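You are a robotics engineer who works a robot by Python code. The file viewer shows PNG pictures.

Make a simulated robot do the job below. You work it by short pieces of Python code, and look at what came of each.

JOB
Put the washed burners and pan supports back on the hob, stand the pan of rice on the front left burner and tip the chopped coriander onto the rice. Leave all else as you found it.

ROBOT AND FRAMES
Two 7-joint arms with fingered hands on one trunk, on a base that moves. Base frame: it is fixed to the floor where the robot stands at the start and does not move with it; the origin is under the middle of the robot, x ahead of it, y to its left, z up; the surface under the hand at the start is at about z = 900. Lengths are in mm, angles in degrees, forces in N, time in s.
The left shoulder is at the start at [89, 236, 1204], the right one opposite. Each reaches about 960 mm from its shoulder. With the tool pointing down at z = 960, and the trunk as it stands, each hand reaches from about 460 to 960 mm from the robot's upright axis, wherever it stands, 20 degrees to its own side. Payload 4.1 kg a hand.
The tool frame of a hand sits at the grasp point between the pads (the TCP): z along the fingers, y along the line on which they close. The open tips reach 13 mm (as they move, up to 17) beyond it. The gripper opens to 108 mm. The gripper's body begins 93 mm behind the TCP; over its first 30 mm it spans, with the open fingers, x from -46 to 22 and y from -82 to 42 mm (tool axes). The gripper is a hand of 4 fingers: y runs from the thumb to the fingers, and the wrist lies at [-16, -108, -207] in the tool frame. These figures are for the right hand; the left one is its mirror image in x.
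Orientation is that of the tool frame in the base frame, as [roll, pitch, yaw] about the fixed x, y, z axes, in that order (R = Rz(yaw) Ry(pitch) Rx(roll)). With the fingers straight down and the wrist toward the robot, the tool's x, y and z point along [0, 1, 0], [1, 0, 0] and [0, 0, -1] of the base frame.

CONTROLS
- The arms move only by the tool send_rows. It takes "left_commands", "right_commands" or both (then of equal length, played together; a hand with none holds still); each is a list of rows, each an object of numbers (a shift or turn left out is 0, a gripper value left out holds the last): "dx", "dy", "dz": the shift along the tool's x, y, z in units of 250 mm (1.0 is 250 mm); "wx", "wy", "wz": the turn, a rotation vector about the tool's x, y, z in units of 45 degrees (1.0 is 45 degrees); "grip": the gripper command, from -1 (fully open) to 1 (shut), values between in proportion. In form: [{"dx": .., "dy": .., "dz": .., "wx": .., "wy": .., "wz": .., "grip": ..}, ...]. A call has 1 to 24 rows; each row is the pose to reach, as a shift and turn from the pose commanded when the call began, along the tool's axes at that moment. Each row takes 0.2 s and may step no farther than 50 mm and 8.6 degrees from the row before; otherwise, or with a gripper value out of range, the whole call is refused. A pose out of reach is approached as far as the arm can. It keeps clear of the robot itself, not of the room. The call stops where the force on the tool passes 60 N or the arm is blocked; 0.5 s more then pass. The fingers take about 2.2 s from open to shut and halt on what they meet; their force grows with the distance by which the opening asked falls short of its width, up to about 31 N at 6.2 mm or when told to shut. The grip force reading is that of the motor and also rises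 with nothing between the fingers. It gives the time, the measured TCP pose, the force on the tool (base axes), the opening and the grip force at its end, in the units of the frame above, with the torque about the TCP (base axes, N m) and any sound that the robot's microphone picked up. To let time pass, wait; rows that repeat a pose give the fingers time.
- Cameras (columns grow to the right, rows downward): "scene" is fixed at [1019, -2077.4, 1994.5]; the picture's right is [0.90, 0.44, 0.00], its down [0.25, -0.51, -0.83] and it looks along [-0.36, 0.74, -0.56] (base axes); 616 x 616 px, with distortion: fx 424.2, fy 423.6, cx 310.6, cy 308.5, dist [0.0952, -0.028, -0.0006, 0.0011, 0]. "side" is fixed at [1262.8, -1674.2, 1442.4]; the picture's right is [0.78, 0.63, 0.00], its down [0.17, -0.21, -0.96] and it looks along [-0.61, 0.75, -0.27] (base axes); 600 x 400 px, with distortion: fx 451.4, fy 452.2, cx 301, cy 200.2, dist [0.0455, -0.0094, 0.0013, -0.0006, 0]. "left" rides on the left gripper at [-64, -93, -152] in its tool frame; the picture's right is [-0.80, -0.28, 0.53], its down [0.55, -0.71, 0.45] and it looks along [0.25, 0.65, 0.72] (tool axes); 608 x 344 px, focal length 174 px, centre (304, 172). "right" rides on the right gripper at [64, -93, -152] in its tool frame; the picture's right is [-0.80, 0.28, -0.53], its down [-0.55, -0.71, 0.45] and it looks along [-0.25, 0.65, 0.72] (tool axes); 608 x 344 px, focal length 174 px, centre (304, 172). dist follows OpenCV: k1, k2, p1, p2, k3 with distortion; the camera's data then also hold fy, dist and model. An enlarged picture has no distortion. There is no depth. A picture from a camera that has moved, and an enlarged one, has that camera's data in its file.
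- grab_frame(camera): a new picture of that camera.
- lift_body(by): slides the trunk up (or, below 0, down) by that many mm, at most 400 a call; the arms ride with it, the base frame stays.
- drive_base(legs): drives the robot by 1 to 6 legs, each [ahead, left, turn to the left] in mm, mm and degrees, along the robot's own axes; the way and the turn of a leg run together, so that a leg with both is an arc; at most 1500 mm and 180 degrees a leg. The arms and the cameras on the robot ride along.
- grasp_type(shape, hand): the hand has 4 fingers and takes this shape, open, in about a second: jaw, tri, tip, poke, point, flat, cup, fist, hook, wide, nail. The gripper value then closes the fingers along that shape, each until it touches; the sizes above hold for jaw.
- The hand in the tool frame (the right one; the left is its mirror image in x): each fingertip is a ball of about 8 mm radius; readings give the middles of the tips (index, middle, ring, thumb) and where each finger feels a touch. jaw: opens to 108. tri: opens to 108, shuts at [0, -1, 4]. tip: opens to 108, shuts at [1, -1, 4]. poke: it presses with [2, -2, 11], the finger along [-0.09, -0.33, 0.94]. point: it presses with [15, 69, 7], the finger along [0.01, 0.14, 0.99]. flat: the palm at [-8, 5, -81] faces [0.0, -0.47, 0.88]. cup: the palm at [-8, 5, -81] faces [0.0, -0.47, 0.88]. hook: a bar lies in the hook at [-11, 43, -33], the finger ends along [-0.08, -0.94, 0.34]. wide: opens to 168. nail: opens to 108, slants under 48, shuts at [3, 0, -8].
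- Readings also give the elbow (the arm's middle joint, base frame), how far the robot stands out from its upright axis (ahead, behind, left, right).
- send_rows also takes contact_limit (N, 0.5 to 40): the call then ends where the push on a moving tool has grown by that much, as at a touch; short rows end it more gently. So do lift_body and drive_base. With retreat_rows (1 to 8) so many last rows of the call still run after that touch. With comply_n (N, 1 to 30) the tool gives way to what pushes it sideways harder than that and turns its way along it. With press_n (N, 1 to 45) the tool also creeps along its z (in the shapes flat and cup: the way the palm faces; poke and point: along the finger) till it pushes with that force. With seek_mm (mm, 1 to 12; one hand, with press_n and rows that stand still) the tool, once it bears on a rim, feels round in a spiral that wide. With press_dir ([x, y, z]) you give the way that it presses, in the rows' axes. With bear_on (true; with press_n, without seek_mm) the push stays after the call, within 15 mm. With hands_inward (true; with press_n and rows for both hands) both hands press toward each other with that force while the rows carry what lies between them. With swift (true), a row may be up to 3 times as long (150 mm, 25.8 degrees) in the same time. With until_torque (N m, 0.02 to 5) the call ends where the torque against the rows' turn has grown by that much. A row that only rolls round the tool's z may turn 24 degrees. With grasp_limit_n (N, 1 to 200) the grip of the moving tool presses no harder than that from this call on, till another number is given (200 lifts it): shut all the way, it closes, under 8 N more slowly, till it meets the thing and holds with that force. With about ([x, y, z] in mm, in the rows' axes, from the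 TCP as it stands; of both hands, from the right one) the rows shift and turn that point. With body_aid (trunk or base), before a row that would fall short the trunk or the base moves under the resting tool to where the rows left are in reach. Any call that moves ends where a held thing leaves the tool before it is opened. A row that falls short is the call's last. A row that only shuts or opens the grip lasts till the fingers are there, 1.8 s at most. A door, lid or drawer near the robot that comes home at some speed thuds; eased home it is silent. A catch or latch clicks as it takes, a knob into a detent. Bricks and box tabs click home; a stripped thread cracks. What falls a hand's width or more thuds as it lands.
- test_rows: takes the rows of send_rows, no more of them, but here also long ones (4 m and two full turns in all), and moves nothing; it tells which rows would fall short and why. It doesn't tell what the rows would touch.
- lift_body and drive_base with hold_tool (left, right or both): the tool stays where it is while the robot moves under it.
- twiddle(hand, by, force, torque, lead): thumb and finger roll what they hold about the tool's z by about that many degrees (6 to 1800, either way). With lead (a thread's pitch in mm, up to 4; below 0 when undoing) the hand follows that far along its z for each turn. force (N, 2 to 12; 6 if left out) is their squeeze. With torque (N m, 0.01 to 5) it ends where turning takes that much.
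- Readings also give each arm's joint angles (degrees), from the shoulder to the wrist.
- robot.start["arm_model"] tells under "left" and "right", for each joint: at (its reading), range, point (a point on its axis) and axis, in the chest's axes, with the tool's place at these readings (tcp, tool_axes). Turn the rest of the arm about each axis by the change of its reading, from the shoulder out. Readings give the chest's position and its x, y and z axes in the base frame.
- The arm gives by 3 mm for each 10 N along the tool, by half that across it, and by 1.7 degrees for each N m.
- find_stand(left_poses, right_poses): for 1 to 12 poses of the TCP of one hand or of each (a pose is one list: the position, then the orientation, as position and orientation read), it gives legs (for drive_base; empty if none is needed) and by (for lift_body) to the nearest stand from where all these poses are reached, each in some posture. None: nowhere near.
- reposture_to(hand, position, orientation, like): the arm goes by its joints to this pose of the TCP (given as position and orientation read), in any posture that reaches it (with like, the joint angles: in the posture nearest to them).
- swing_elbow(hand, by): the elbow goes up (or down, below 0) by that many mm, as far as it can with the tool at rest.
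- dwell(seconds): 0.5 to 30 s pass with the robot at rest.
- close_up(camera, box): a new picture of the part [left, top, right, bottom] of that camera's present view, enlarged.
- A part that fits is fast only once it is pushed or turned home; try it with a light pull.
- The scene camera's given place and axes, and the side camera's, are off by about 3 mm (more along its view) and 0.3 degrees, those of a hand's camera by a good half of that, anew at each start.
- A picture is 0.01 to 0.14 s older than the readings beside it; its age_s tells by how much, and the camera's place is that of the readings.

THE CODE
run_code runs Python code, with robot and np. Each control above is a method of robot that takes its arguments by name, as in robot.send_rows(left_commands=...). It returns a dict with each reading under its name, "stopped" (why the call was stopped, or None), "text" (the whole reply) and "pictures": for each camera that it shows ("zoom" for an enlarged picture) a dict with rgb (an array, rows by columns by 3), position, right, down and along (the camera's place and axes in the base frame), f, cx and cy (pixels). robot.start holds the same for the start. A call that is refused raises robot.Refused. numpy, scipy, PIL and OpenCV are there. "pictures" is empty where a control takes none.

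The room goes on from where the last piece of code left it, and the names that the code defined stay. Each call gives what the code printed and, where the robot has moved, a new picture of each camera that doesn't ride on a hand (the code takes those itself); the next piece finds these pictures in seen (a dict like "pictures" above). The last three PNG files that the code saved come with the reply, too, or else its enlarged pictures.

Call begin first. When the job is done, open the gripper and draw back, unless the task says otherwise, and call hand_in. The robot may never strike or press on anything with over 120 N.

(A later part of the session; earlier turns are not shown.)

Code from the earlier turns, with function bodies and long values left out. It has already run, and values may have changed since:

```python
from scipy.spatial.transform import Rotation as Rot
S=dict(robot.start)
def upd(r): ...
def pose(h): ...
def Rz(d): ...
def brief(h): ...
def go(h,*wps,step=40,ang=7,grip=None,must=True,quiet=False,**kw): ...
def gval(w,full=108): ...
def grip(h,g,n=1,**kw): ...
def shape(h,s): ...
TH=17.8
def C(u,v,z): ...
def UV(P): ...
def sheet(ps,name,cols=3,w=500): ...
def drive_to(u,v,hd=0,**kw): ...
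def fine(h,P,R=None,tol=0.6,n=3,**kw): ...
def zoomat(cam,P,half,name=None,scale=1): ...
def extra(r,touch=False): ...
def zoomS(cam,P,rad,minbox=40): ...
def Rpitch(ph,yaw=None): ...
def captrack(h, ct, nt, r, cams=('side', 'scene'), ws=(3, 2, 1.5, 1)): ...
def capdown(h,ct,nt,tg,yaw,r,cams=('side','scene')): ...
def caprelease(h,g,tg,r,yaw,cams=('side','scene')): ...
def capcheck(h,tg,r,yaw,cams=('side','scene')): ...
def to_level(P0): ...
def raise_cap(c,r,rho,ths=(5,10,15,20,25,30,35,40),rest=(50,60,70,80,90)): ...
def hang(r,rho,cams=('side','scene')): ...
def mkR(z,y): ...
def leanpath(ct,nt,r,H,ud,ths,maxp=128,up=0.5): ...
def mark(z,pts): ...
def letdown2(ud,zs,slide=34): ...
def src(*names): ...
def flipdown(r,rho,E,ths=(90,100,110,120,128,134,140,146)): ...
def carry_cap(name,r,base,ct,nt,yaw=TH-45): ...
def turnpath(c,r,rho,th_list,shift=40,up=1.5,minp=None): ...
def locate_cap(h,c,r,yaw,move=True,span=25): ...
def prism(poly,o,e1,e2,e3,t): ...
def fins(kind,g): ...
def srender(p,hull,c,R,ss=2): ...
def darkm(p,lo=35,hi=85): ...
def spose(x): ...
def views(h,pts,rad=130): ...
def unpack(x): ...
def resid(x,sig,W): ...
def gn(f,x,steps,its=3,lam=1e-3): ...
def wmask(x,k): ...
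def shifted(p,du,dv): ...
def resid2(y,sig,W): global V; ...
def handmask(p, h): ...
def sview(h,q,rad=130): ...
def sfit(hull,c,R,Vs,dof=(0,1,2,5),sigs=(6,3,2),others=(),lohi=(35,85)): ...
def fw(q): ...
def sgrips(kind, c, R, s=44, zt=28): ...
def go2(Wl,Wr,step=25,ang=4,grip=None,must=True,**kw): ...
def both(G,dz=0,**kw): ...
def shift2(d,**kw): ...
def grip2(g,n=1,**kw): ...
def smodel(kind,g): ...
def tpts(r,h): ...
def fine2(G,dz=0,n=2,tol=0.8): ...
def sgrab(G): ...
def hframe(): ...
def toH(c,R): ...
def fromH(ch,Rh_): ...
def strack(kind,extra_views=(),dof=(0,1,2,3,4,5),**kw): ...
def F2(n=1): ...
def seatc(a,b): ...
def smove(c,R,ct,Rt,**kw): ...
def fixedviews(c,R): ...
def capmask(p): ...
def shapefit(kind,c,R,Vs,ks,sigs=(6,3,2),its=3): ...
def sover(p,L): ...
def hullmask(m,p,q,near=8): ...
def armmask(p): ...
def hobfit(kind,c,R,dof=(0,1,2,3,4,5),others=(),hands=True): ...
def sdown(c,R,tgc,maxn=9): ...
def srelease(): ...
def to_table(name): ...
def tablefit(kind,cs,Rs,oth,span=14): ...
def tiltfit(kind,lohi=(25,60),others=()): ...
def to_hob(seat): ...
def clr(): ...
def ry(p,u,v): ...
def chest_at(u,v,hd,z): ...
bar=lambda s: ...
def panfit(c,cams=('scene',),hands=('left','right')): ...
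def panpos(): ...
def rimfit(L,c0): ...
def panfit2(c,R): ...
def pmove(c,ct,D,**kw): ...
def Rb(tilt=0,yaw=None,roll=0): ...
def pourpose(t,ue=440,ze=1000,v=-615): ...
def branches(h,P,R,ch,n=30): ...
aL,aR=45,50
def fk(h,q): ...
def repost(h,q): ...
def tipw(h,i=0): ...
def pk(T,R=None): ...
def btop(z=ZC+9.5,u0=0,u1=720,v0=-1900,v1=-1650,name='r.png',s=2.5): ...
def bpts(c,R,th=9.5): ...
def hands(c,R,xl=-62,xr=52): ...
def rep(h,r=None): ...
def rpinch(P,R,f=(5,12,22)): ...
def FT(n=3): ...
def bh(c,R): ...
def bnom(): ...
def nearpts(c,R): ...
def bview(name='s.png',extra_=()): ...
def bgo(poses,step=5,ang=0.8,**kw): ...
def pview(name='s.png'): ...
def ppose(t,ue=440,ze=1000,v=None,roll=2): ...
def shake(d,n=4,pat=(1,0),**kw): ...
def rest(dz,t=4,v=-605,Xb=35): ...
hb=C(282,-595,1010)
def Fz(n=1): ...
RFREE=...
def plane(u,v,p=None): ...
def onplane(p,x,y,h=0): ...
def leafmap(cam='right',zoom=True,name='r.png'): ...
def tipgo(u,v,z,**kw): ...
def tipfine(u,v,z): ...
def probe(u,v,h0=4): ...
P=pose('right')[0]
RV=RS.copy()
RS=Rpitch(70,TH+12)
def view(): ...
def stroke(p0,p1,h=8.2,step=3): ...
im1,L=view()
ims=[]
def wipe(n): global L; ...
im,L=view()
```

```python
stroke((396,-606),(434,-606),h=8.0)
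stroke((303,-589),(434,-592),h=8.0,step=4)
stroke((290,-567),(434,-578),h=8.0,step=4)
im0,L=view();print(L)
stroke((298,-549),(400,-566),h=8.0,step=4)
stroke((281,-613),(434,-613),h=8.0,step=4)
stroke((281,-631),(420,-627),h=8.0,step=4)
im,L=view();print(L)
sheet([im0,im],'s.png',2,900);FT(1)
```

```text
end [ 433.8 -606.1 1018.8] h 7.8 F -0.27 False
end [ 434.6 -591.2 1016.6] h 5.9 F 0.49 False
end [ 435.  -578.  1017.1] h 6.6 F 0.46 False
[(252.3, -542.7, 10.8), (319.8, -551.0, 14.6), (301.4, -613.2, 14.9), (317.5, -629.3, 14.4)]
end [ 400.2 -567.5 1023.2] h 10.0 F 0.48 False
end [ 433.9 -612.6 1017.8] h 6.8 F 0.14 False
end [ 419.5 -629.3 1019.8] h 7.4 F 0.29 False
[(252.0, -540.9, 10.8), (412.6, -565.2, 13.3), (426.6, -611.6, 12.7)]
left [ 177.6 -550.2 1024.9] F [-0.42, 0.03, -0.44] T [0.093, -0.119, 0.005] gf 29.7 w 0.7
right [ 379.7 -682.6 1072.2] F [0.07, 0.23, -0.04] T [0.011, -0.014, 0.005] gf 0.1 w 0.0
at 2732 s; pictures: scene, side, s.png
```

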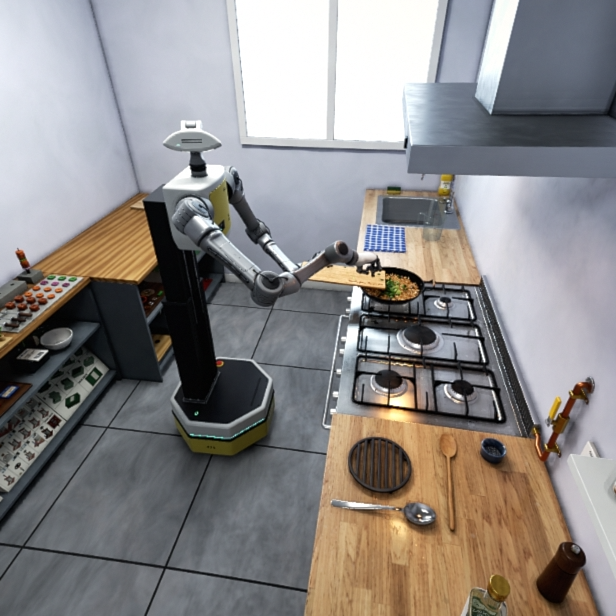

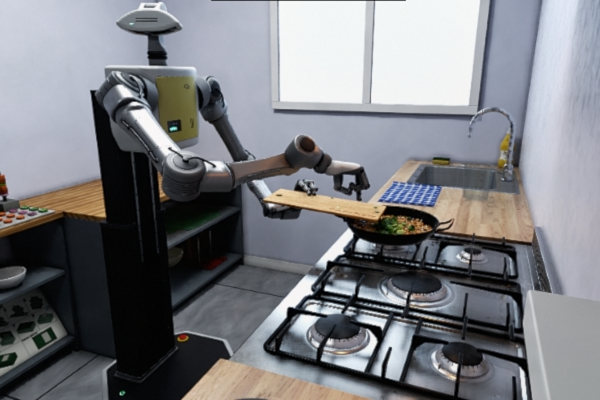

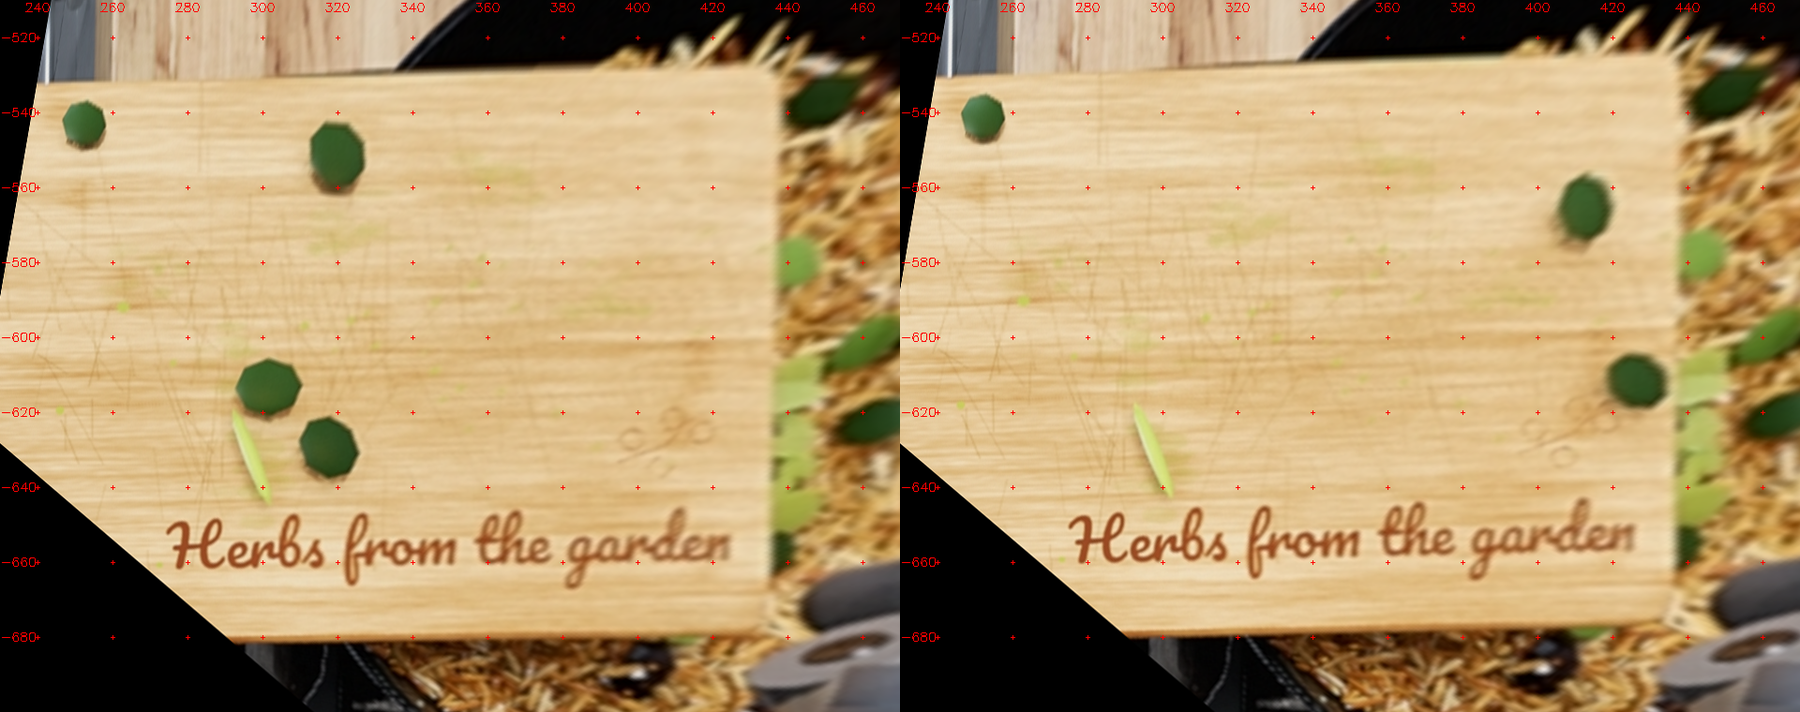

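```python
stroke((393,-565),(434,-567),h=8.0)
stroke((407,-612),(435,-612),h=8.0)
stroke((280,-630),(434,-622),h=6.3,step=4)
im,L=view();print(L)
sheet([im,zoomat('side',C(440,-585,1000),130)],'s.png',2,900);FT(1)
```

```text
end [ 435.4 -565.7 1017.5] h 7.2 F 0.3 False
end [ 436.1 -611.5 1018.8] h 8.0 F 0.25 False
end [ 434.6 -621.4 1018.5] h 7.4 F -0.16 False
[(251.2, -544.3, 10.6), (424.9, -575.8, 13.0)]
left [ 178.6 -551.1 1023.5] F [-0.39, -0.2, -0.3] T [0.075, -0.092, 0.015] gf 29.6 w 1.0
right [ 379.1 -682.7 1072.3] F [0.43, -0.08, 0.13] T [0.011, -0.014, 0.0] gf 0.1 w 0.0
at 2768 s; pictures: scene, side, s.png
```

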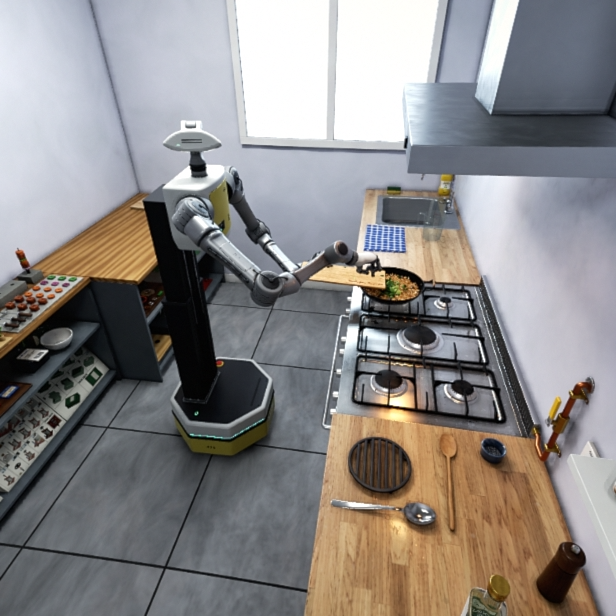

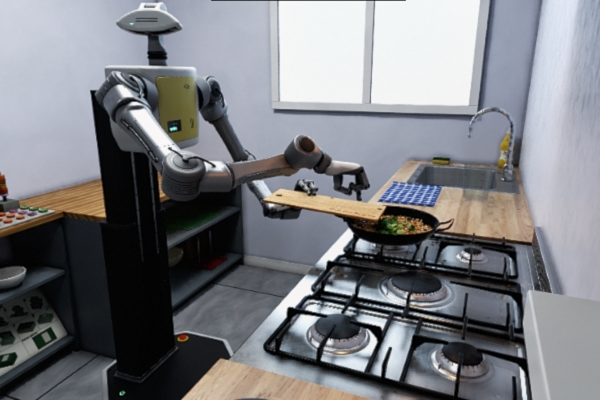

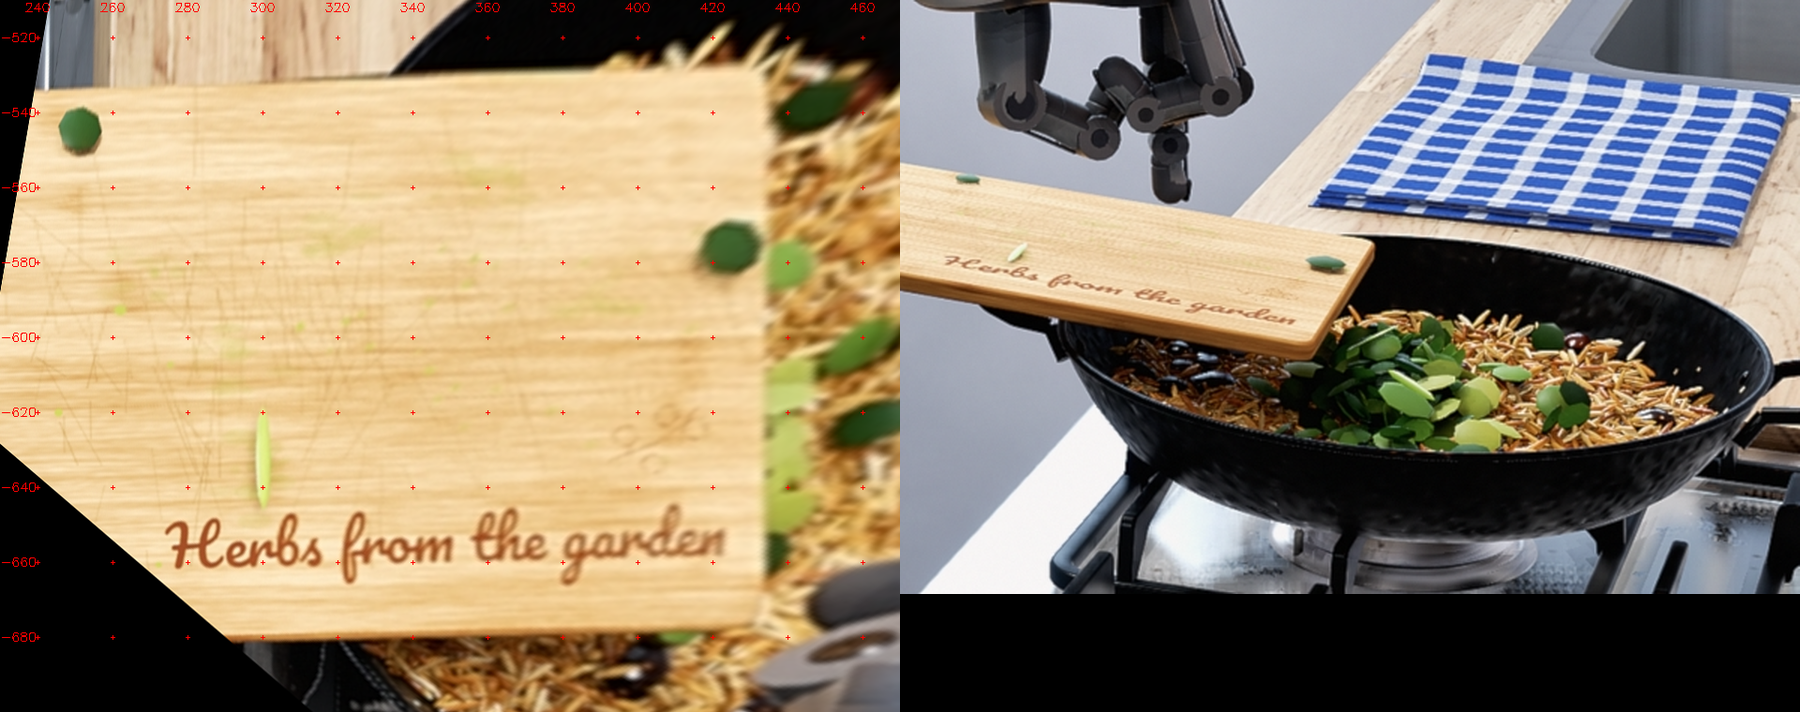

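```python
stroke((406,-576),(435,-576.5),h=7.8)
im,L=view();print(L)
go('right',pk(C(330,-730,1100),Rpitch(45,TH+30)),(C(260,-760,1100),Rpitch(20,TH+35)),step=20,ang=5)
shape('right','tri');grip('right',gval(30),n=2)
P,R=RFREE
go('right',(P-R[:,2]*55+C(-10,-30,20),R),step=15,ang=5);go('right',(P-R[:,2]*55,R),step=8);fine('right',P-R[:,2]*55,R)
brief('right');print(np.round(UV(np.array(S['right_elbow']))))
cB=C(247,-606.5,1021.3);RB=Rb(4.3,TH,0)
sheet([im]+[mark(z,list(bpts(cB,RB))+[P]) for z in(zoomS('left',hb,110),zoomS('right',hb,110),zoomat('side',hb+C(40,0,0),100))],'s.png',2,950)
```

```text
end [ 434.4 -575.7 1018.5] h 8.0 F 0.04 False
[(250.0, -544.9, 10.3), (410.3, -679.6, 5.0)]
right P [ 462.9 -595.6 1017.1] O [ 92.5  -2.5 157.8] F [-0.2  0.9 -0.4] T [0.04, 0.0, 0.01] w 30.5 gf 0.0 q [ 16  11 -26  65  -8  56  33]
[-189. -939. 1009.]
at 2790 s; pictures: scene, side, s.png
```

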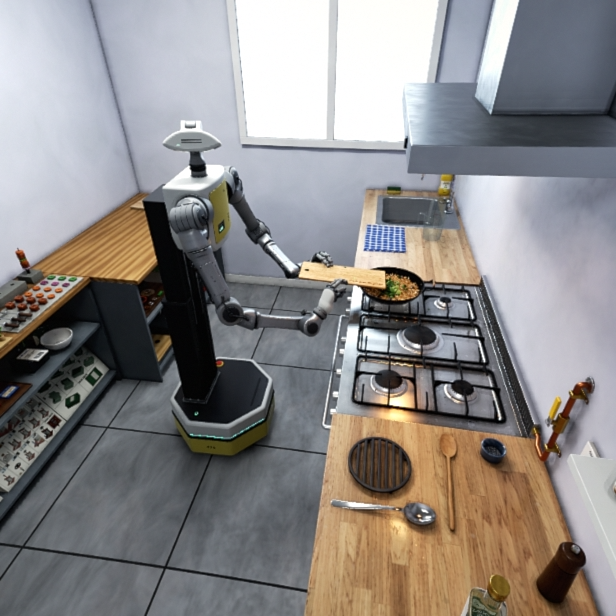

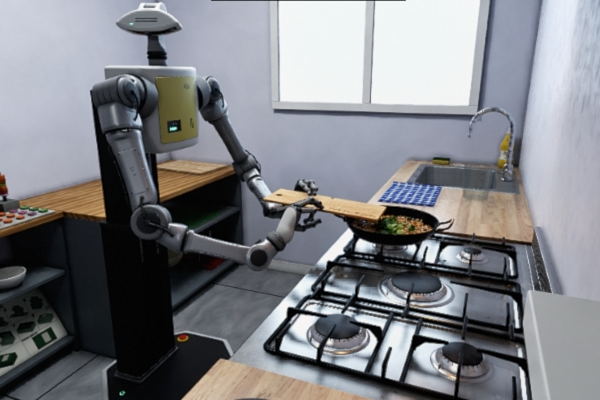

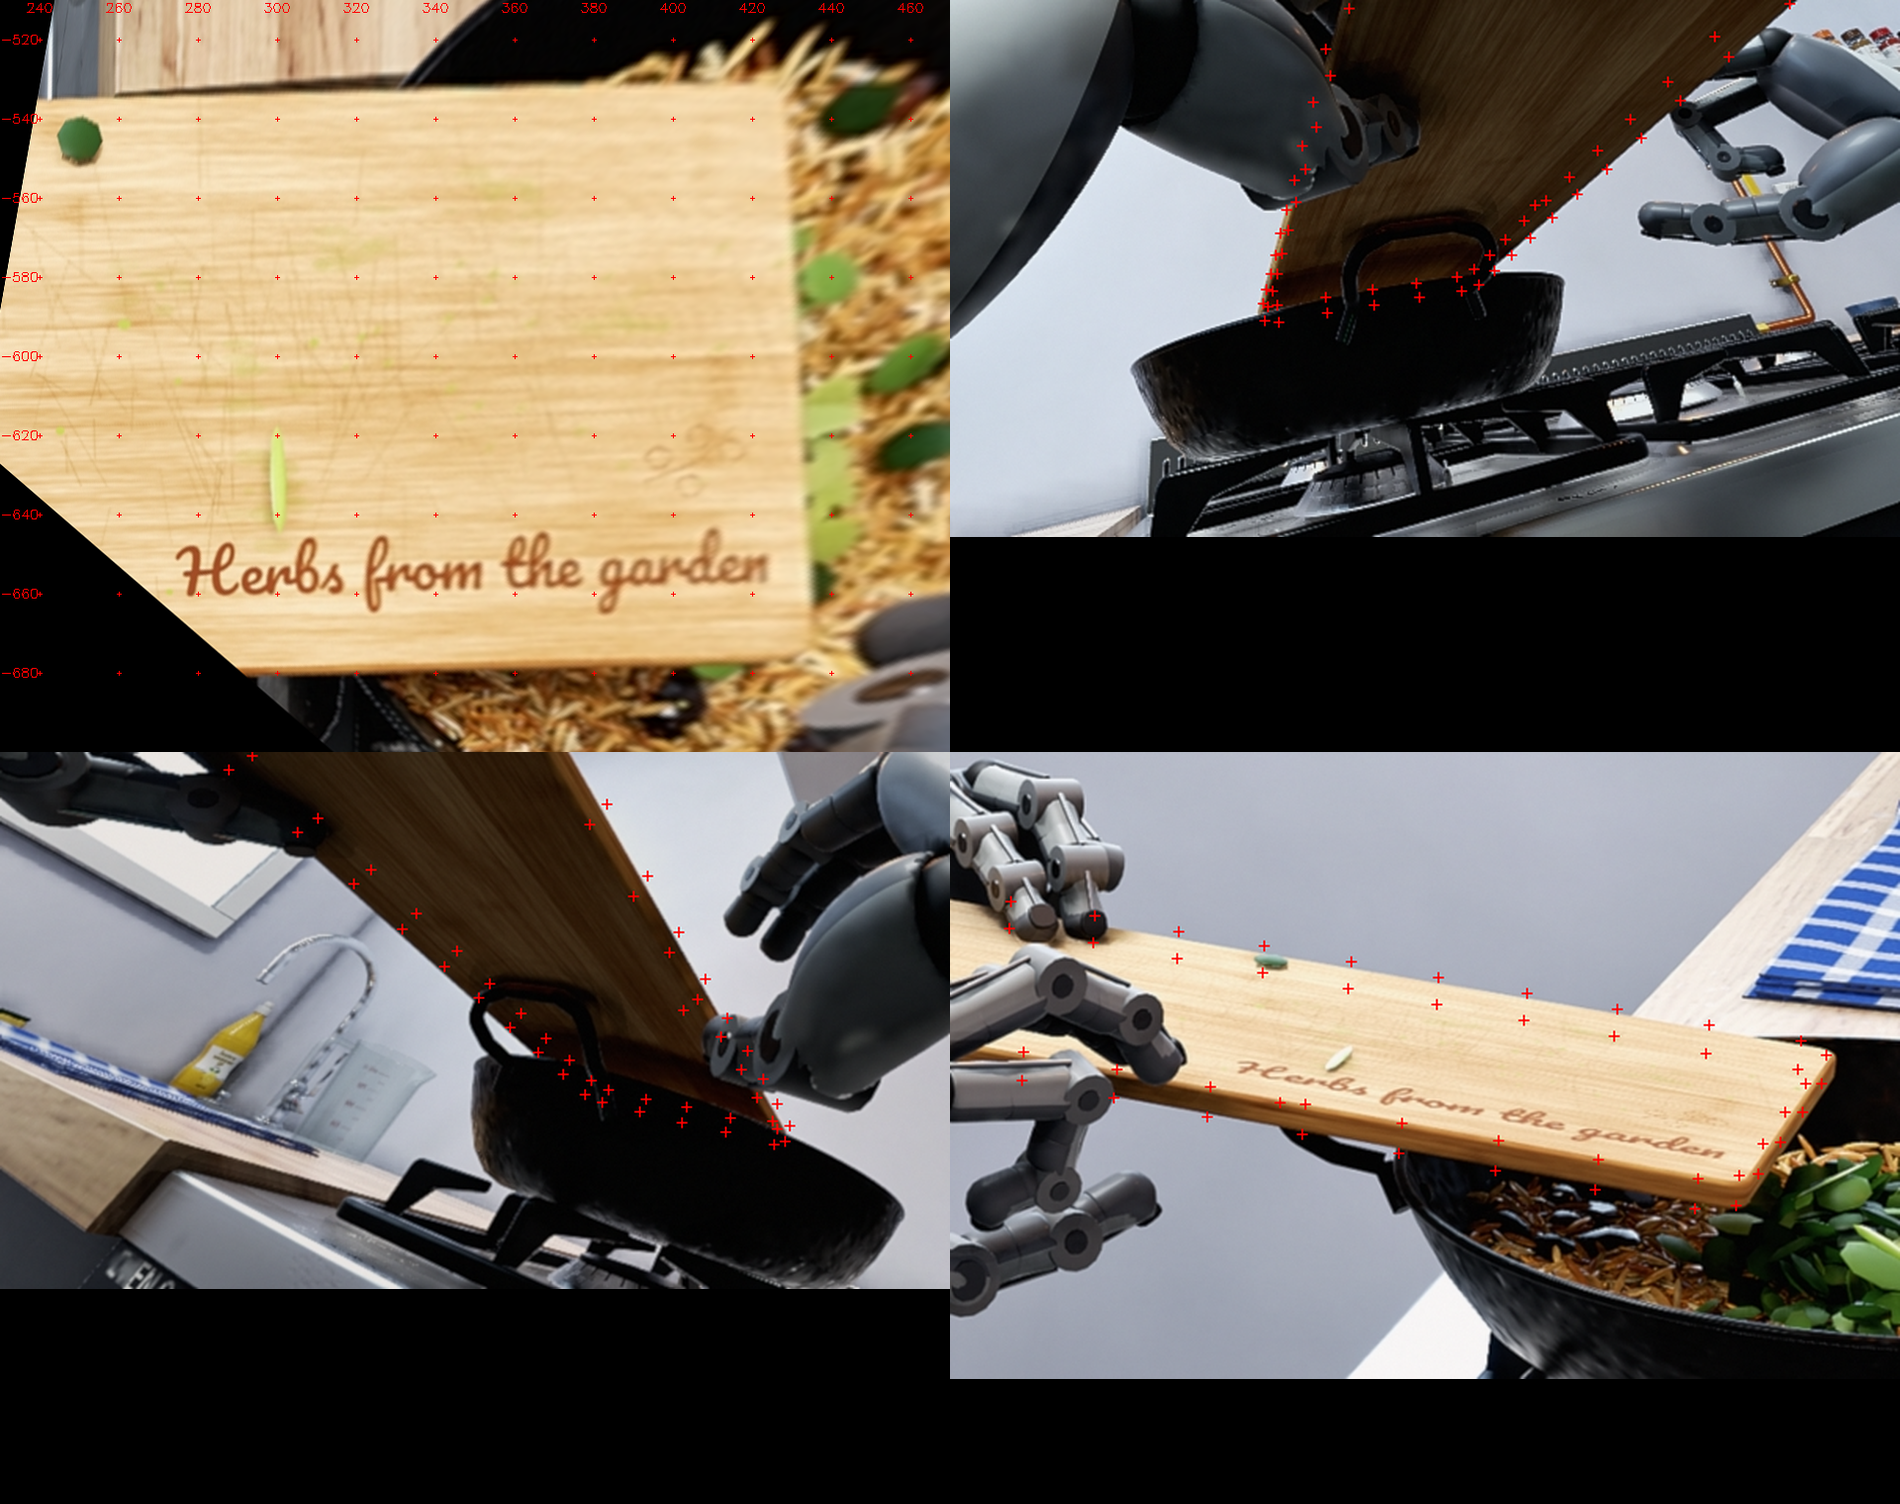

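```python
cB=C(247,-605,1021.7);RB=Rb(4.3,TH+0.3,0)
Pn=cB+RB@[54,-58,0.8];Rn=RB@Rpitch(0,aR)
rpinch(Pn,Rn,f=(5,12,24))
# take the preload out of the left pinch
Pl,Rl=pose('left');go('left',(Pl,RB@Rpitch(0,-aL)),ang=0.8)
grip('left',1,n=1,grasp_limit_n=24);FT(1)
GB={h:(RB.T@(pose(h)[0]-cB),RB.T@pose(h)[1]) for h in('left','right')}
for h in GB: print(h,GB[h][0],Rot.from_matrix(GB[h][1]@Rpitch(0,-aL if h=='left' else aR).T).as_rotvec(degrees=True))
bgo([(cB+[0,0,15],RB)],step=2);FT(1)
c,R=bview(extra_=[zoomat('side',hb+C(40,0,0),130)])
```

```text
right [ 300.5 -661.4 1018.3] w 13.7 gf 0.1 F [-0.   0.  -0.6] T [-0.1  0.   0. ] tips [[298.6, -652.0, 1033.6], [312.0, -663.5, 1032.6], [301.5, -659.1, 1001.8]] touch [None, None, None, [302.0, -659.0, 1009.0]]
dz 0.41284349058673797
right [ 300.8 -662.1 1018.8] w 4.9 gf 23.8 F [ 1.1 -1.   0.5] T [ 0.  0. -0.] tips [[296.3, -652.9, 1027.3], [309.6, -664.7, 1027.2], [300.3, -659.5, 1008.6]] touch [[295.0, -653.0, 1022.0], [310.0, -666.0, 1022.0], None, [302.0, -658.0, 1013.0]]
left [ 178.2 -550.7 1024.7] w 1.8 gf 30.0 F [-0.6 -0.   0.1] T [ 0.1 -0.1  0. ] tips [[178.8, -556.5, 1032.4], [188.8, -546.3, 1030.7], [178.1, -554.5, 1014.2]] touch [[177.0, -558.0, 1028.0], [189.0, -545.0, 1028.0], None, [179.0, -554.0, 1020.0]]
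left [ 178.5 -551.3 1022.5] F [0.45, 0.03, -1.58] T [0.006, 0.003, 0.04] gf 23.7 w 1.0
right [ 300.7 -661.7 1018.3] F [-0.63, 0.28, -0.16] T [0.008, 0.024, 0.0] gf 23.9 w 4.2
left [-68.1  54.1  -4.3] [0.1 0.  0. ]
right [ 53.5 -57.    0.6] [ 0.  -0.1 -0.2]
left [ 180.4 -550.6 1039. ] F [-2.11, 1.8, -0.88] T [-0.031, -0.032, -0.035] gf 24.0 w 0.7
right [ 299.8 -662.  1033.1] F [2.27, -1.99, -2.19] T [-0.044, -0.007, 0.005] gf 23.8 w 4.5
board [ 247.5 -605.  1037.3] ypr [-0.6  4.8  0.4]
at 2817 s; pictures: scene, side, s.png
```

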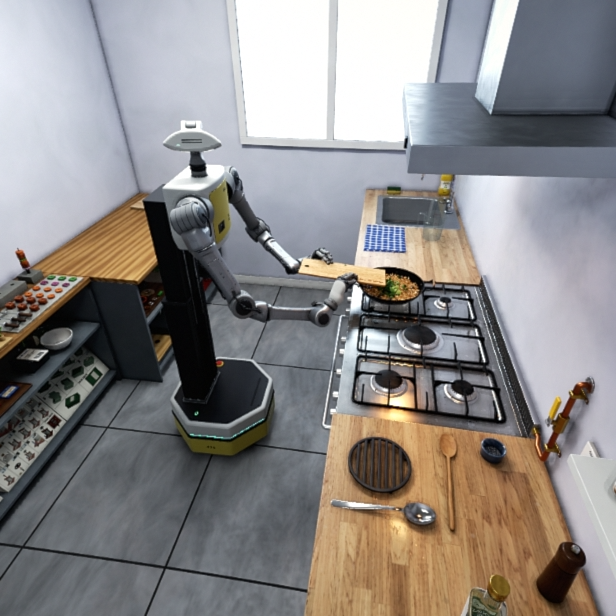

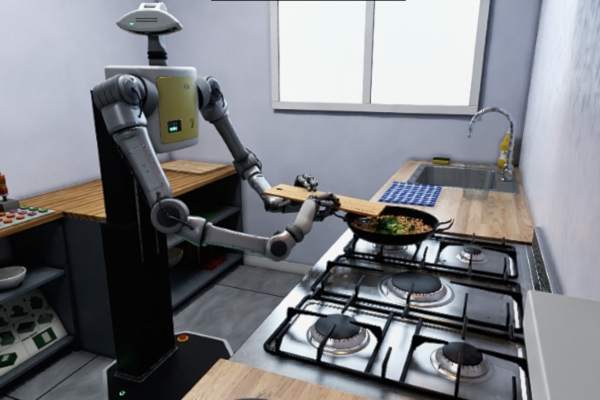

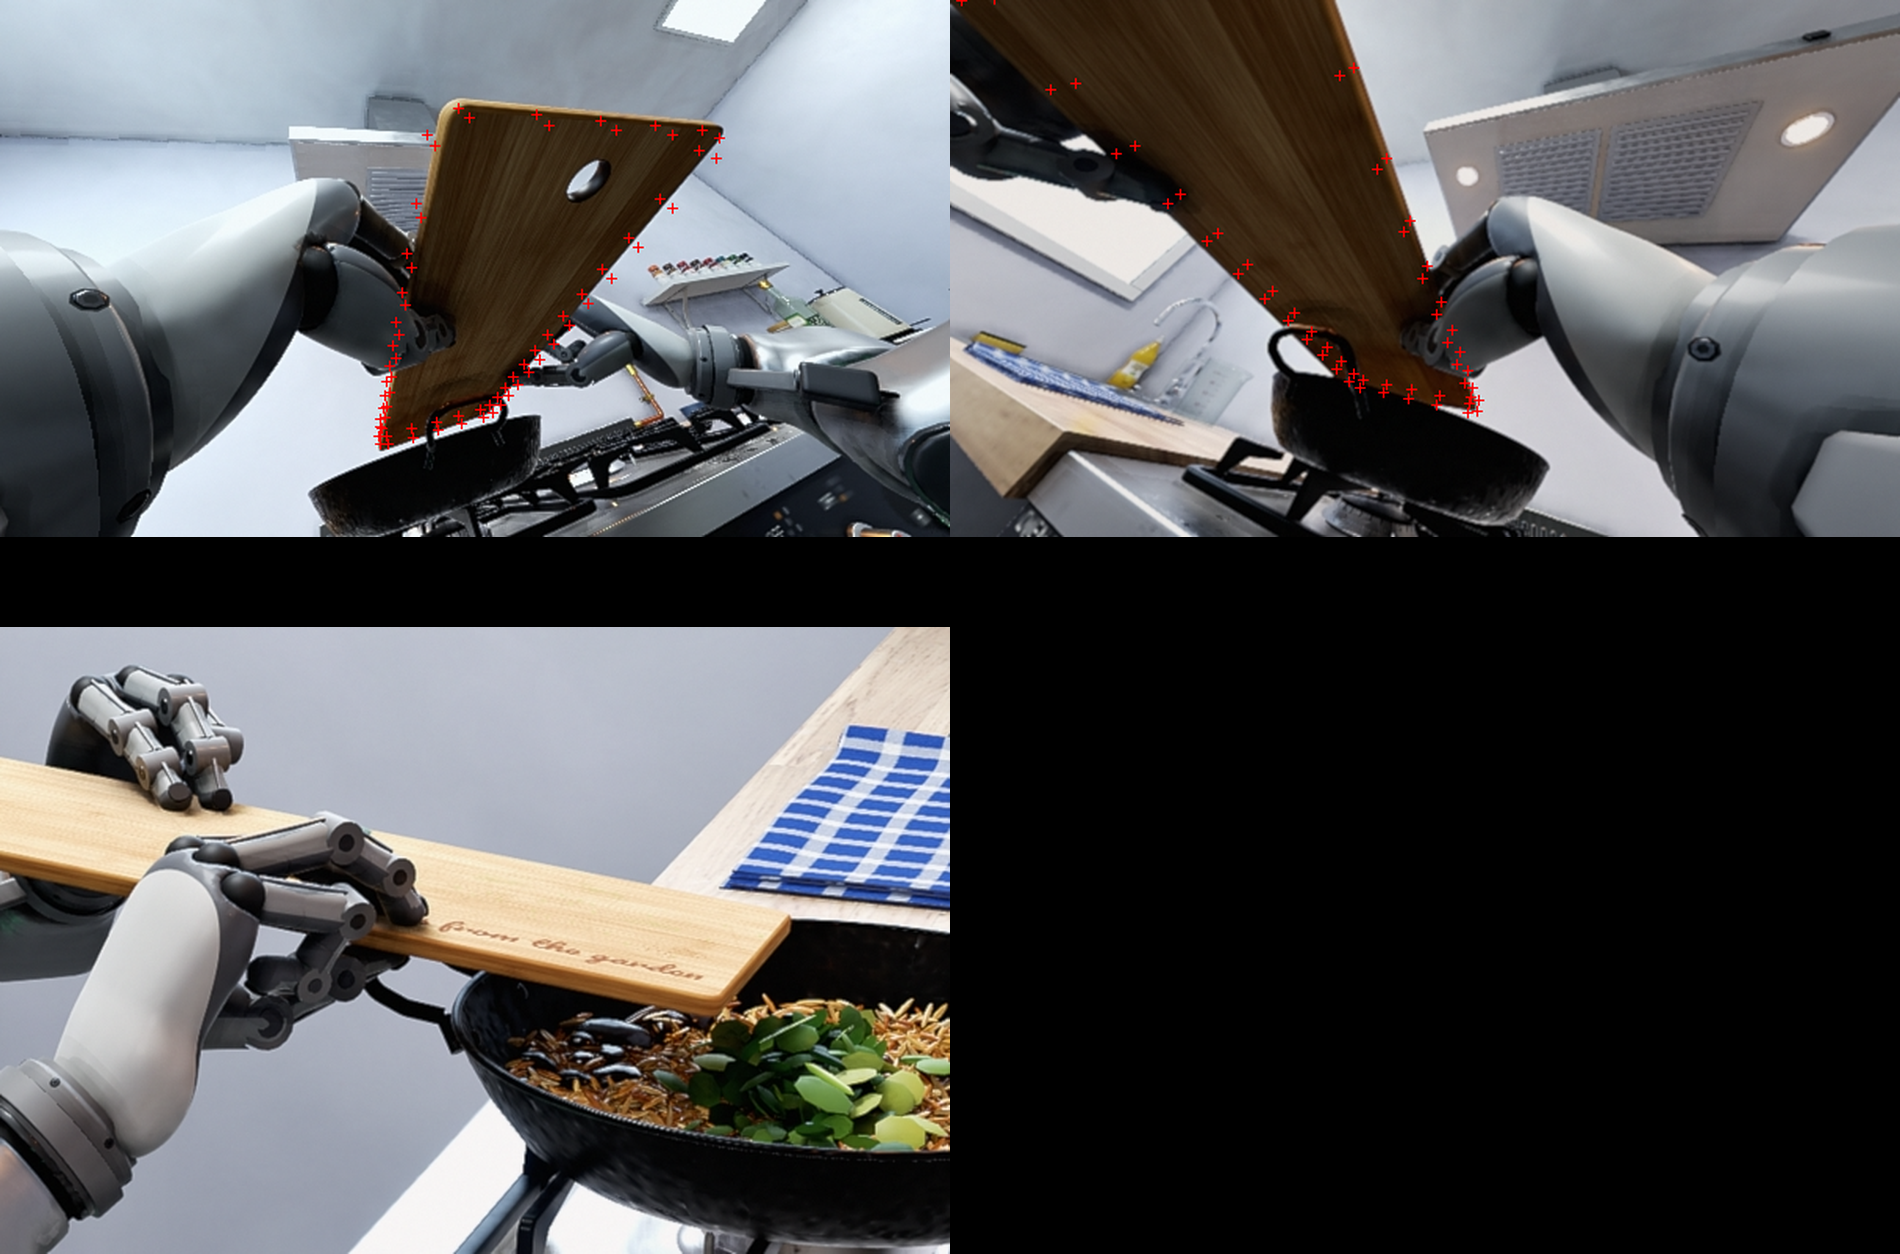

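```python
GB['left']=(np.array([-68.3,54.1,0.8]),Rpitch(0,-aL));GB['right']=(np.array([53.0,-57.,0.7]),Rpitch(0,aR))
bR=Rb(0,TH,0)
bgo([(C(240,-605,1075),Rb(2,TH,0)),(C(190,-612,1085),bR)],step=8,ang=1.5);fine2(bh(C(190,-612,1085),bR))
FT(1);c,R=bview()
drive_to(-398,-1300,0.2,contact_limit=15)
drive_to(-398,-1803,0.0,contact_limit=15)
FT(1);c,R=bview('b.png')
pz=btop(u0=-30,u1=520,z=c[2]+4.75)
sheet([zoomat('scene',C(560,-650,930),330),zoomat('side',C(560,-650,930),220)],'p.png',2,980)
```

```text
left [ 122.5 -556.8 1086.7] F [-0.02, -0.51, -1.72] T [-0.011, -0.002, -0.045] gf 23.8 w 0.6
right [ 243.3 -670.9 1085.8] F [-0.11, 0.58, -1.54] T [0.033, 0.053, -0.025] gf 23.7 w 5.0
board [ 190.6 -612.5 1085.5] ypr [-0.9  0.2  0.2]
base [ -403. -1308.] -0.3
base [ -398.4 -1797.7] -0.1
left [  123.4 -1710.2  1086.7] F [0.62, -0.68, -1.62] T [-0.021, 0.049, -0.015] gf 24.6 w 0.0
right [  243.8 -1824.   1085. ] F [-0.9, 1.04, -1.54] T [0.035, 0.01, 0.0] gf 24.3 w 6.2
board [  191.3 -1765.8  1085.1] ypr [-0.9  0.4  0.4]
at 2849 s; pictures: scene, side, b.png, r.png, p.png
```

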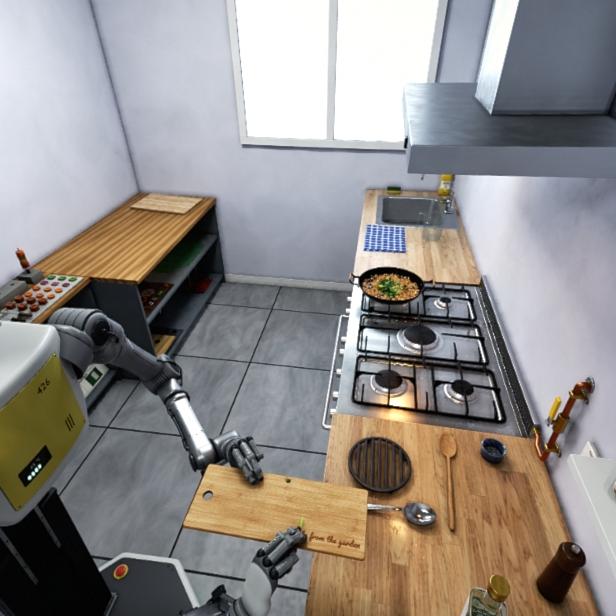

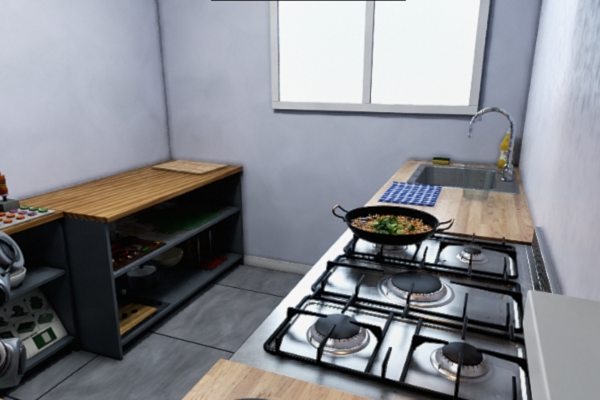

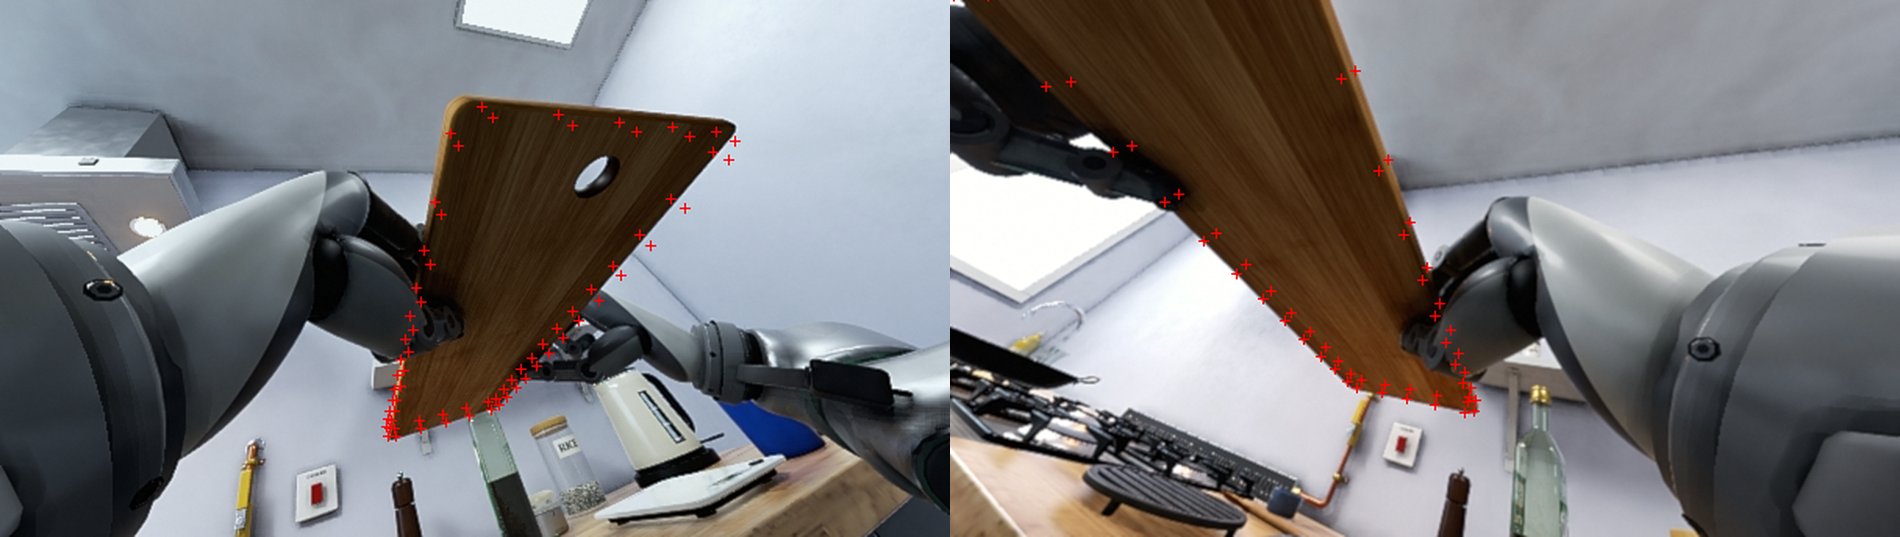

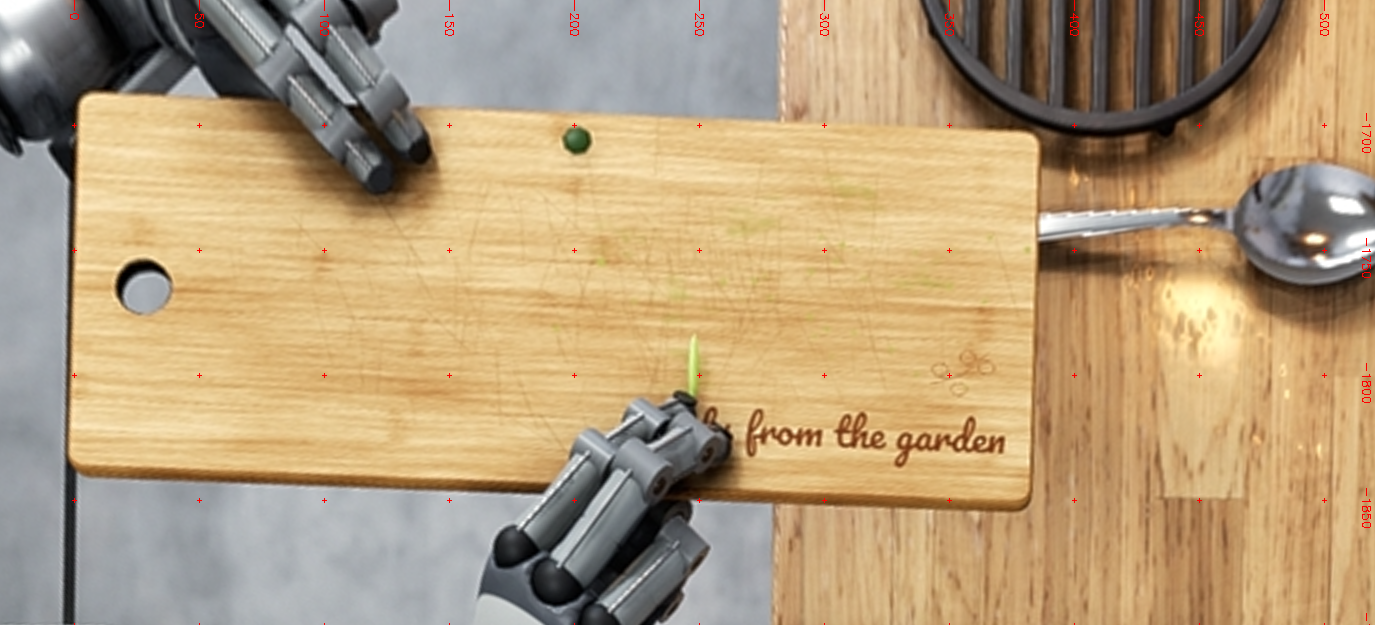

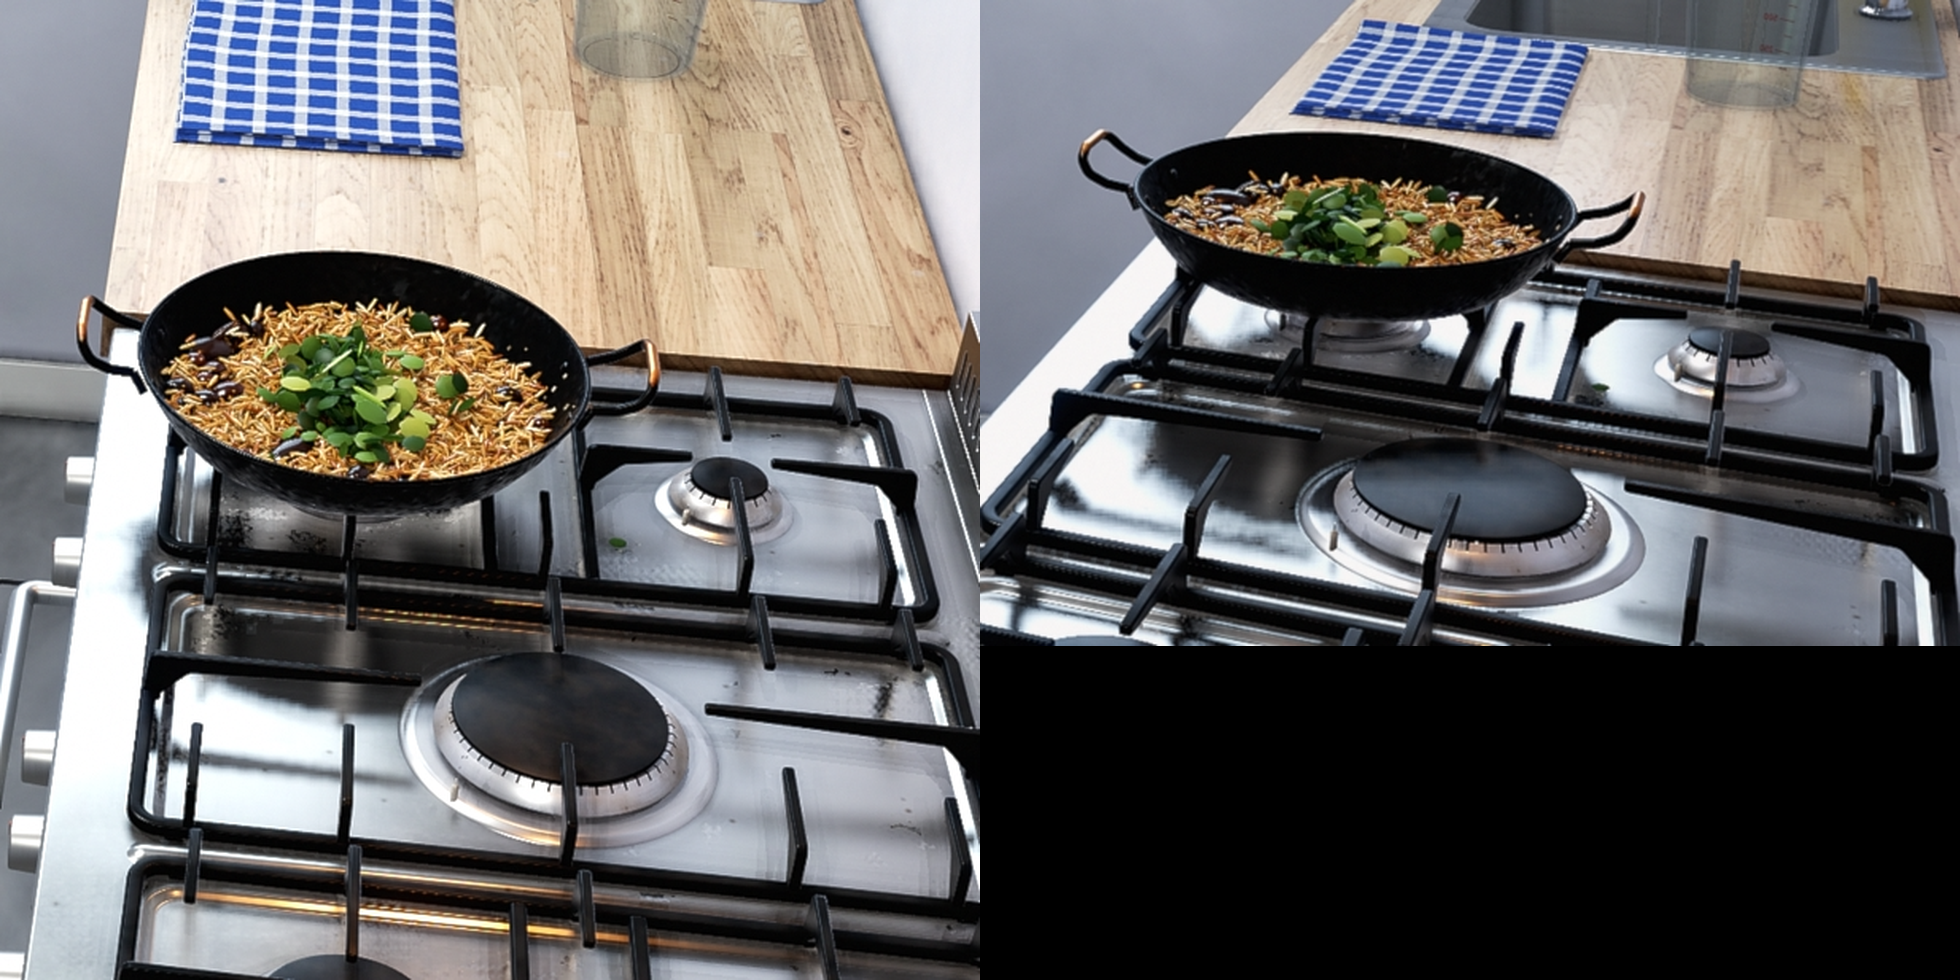

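```python
bR=Rb(0,TH+0.6,0)
bgo([(C(188,-1770,1085),bR)],step=4,ang=0.8)
r=upd(robot.lift_body(by=-140.,contact_limit=15));extra(r)
fine2(bh(C(188,-1770,935),bR));FT(1)
pz=btop(u0=-30,u1=520,z=940)
for z in (924,920,917.5,916,914.8):
    bgo([(C(188,-1770,z),bR)],step=2);f=Fz();print(z,f,np.round(UV(bnom()[0]),1))
FT(1);c,R=bview()
```

```text
left [  118.4 -1715.7   935.2] F [-3.98, 3.27, -1.61] T [-0.028, -0.007, -0.01] gf 24.0 w 0.0
right [  242.5 -1826.3   935.9] F [4.01, -3.39, -1.39] T [0.05, 0.026, 0.0] gf 24.3 w 5.2
924 [-2.09, -1.19] [  188.6 -1770.1   923.9]
920 [-2.15, -1.48] [  187.2 -1769.3   920.5]
917.5 [-2.21, -0.86] [  188.  -1770.4   916.5]
916 [-2.04, -1.42] [  187.7 -1770.2   916.1]
914.8 [-1.46, 0.05] [  188.2 -1769.8   915.5]
left [  119.8 -1716.9   915.9] F [-2.54, 2.72, -2.36] T [-0.014, 0.02, 0.01] gf 24.3 w 0.3
right [  242.4 -1825.8   914.8] F [2.31, -2.94, 1.58] T [0.003, -0.022, -0.005] gf 23.6 w 4.7
board [  188.7 -1769.8   914.6] ypr [0.9 0.3 0.2]
at 2874 s; pictures: scene, side, r.png, s.png
```

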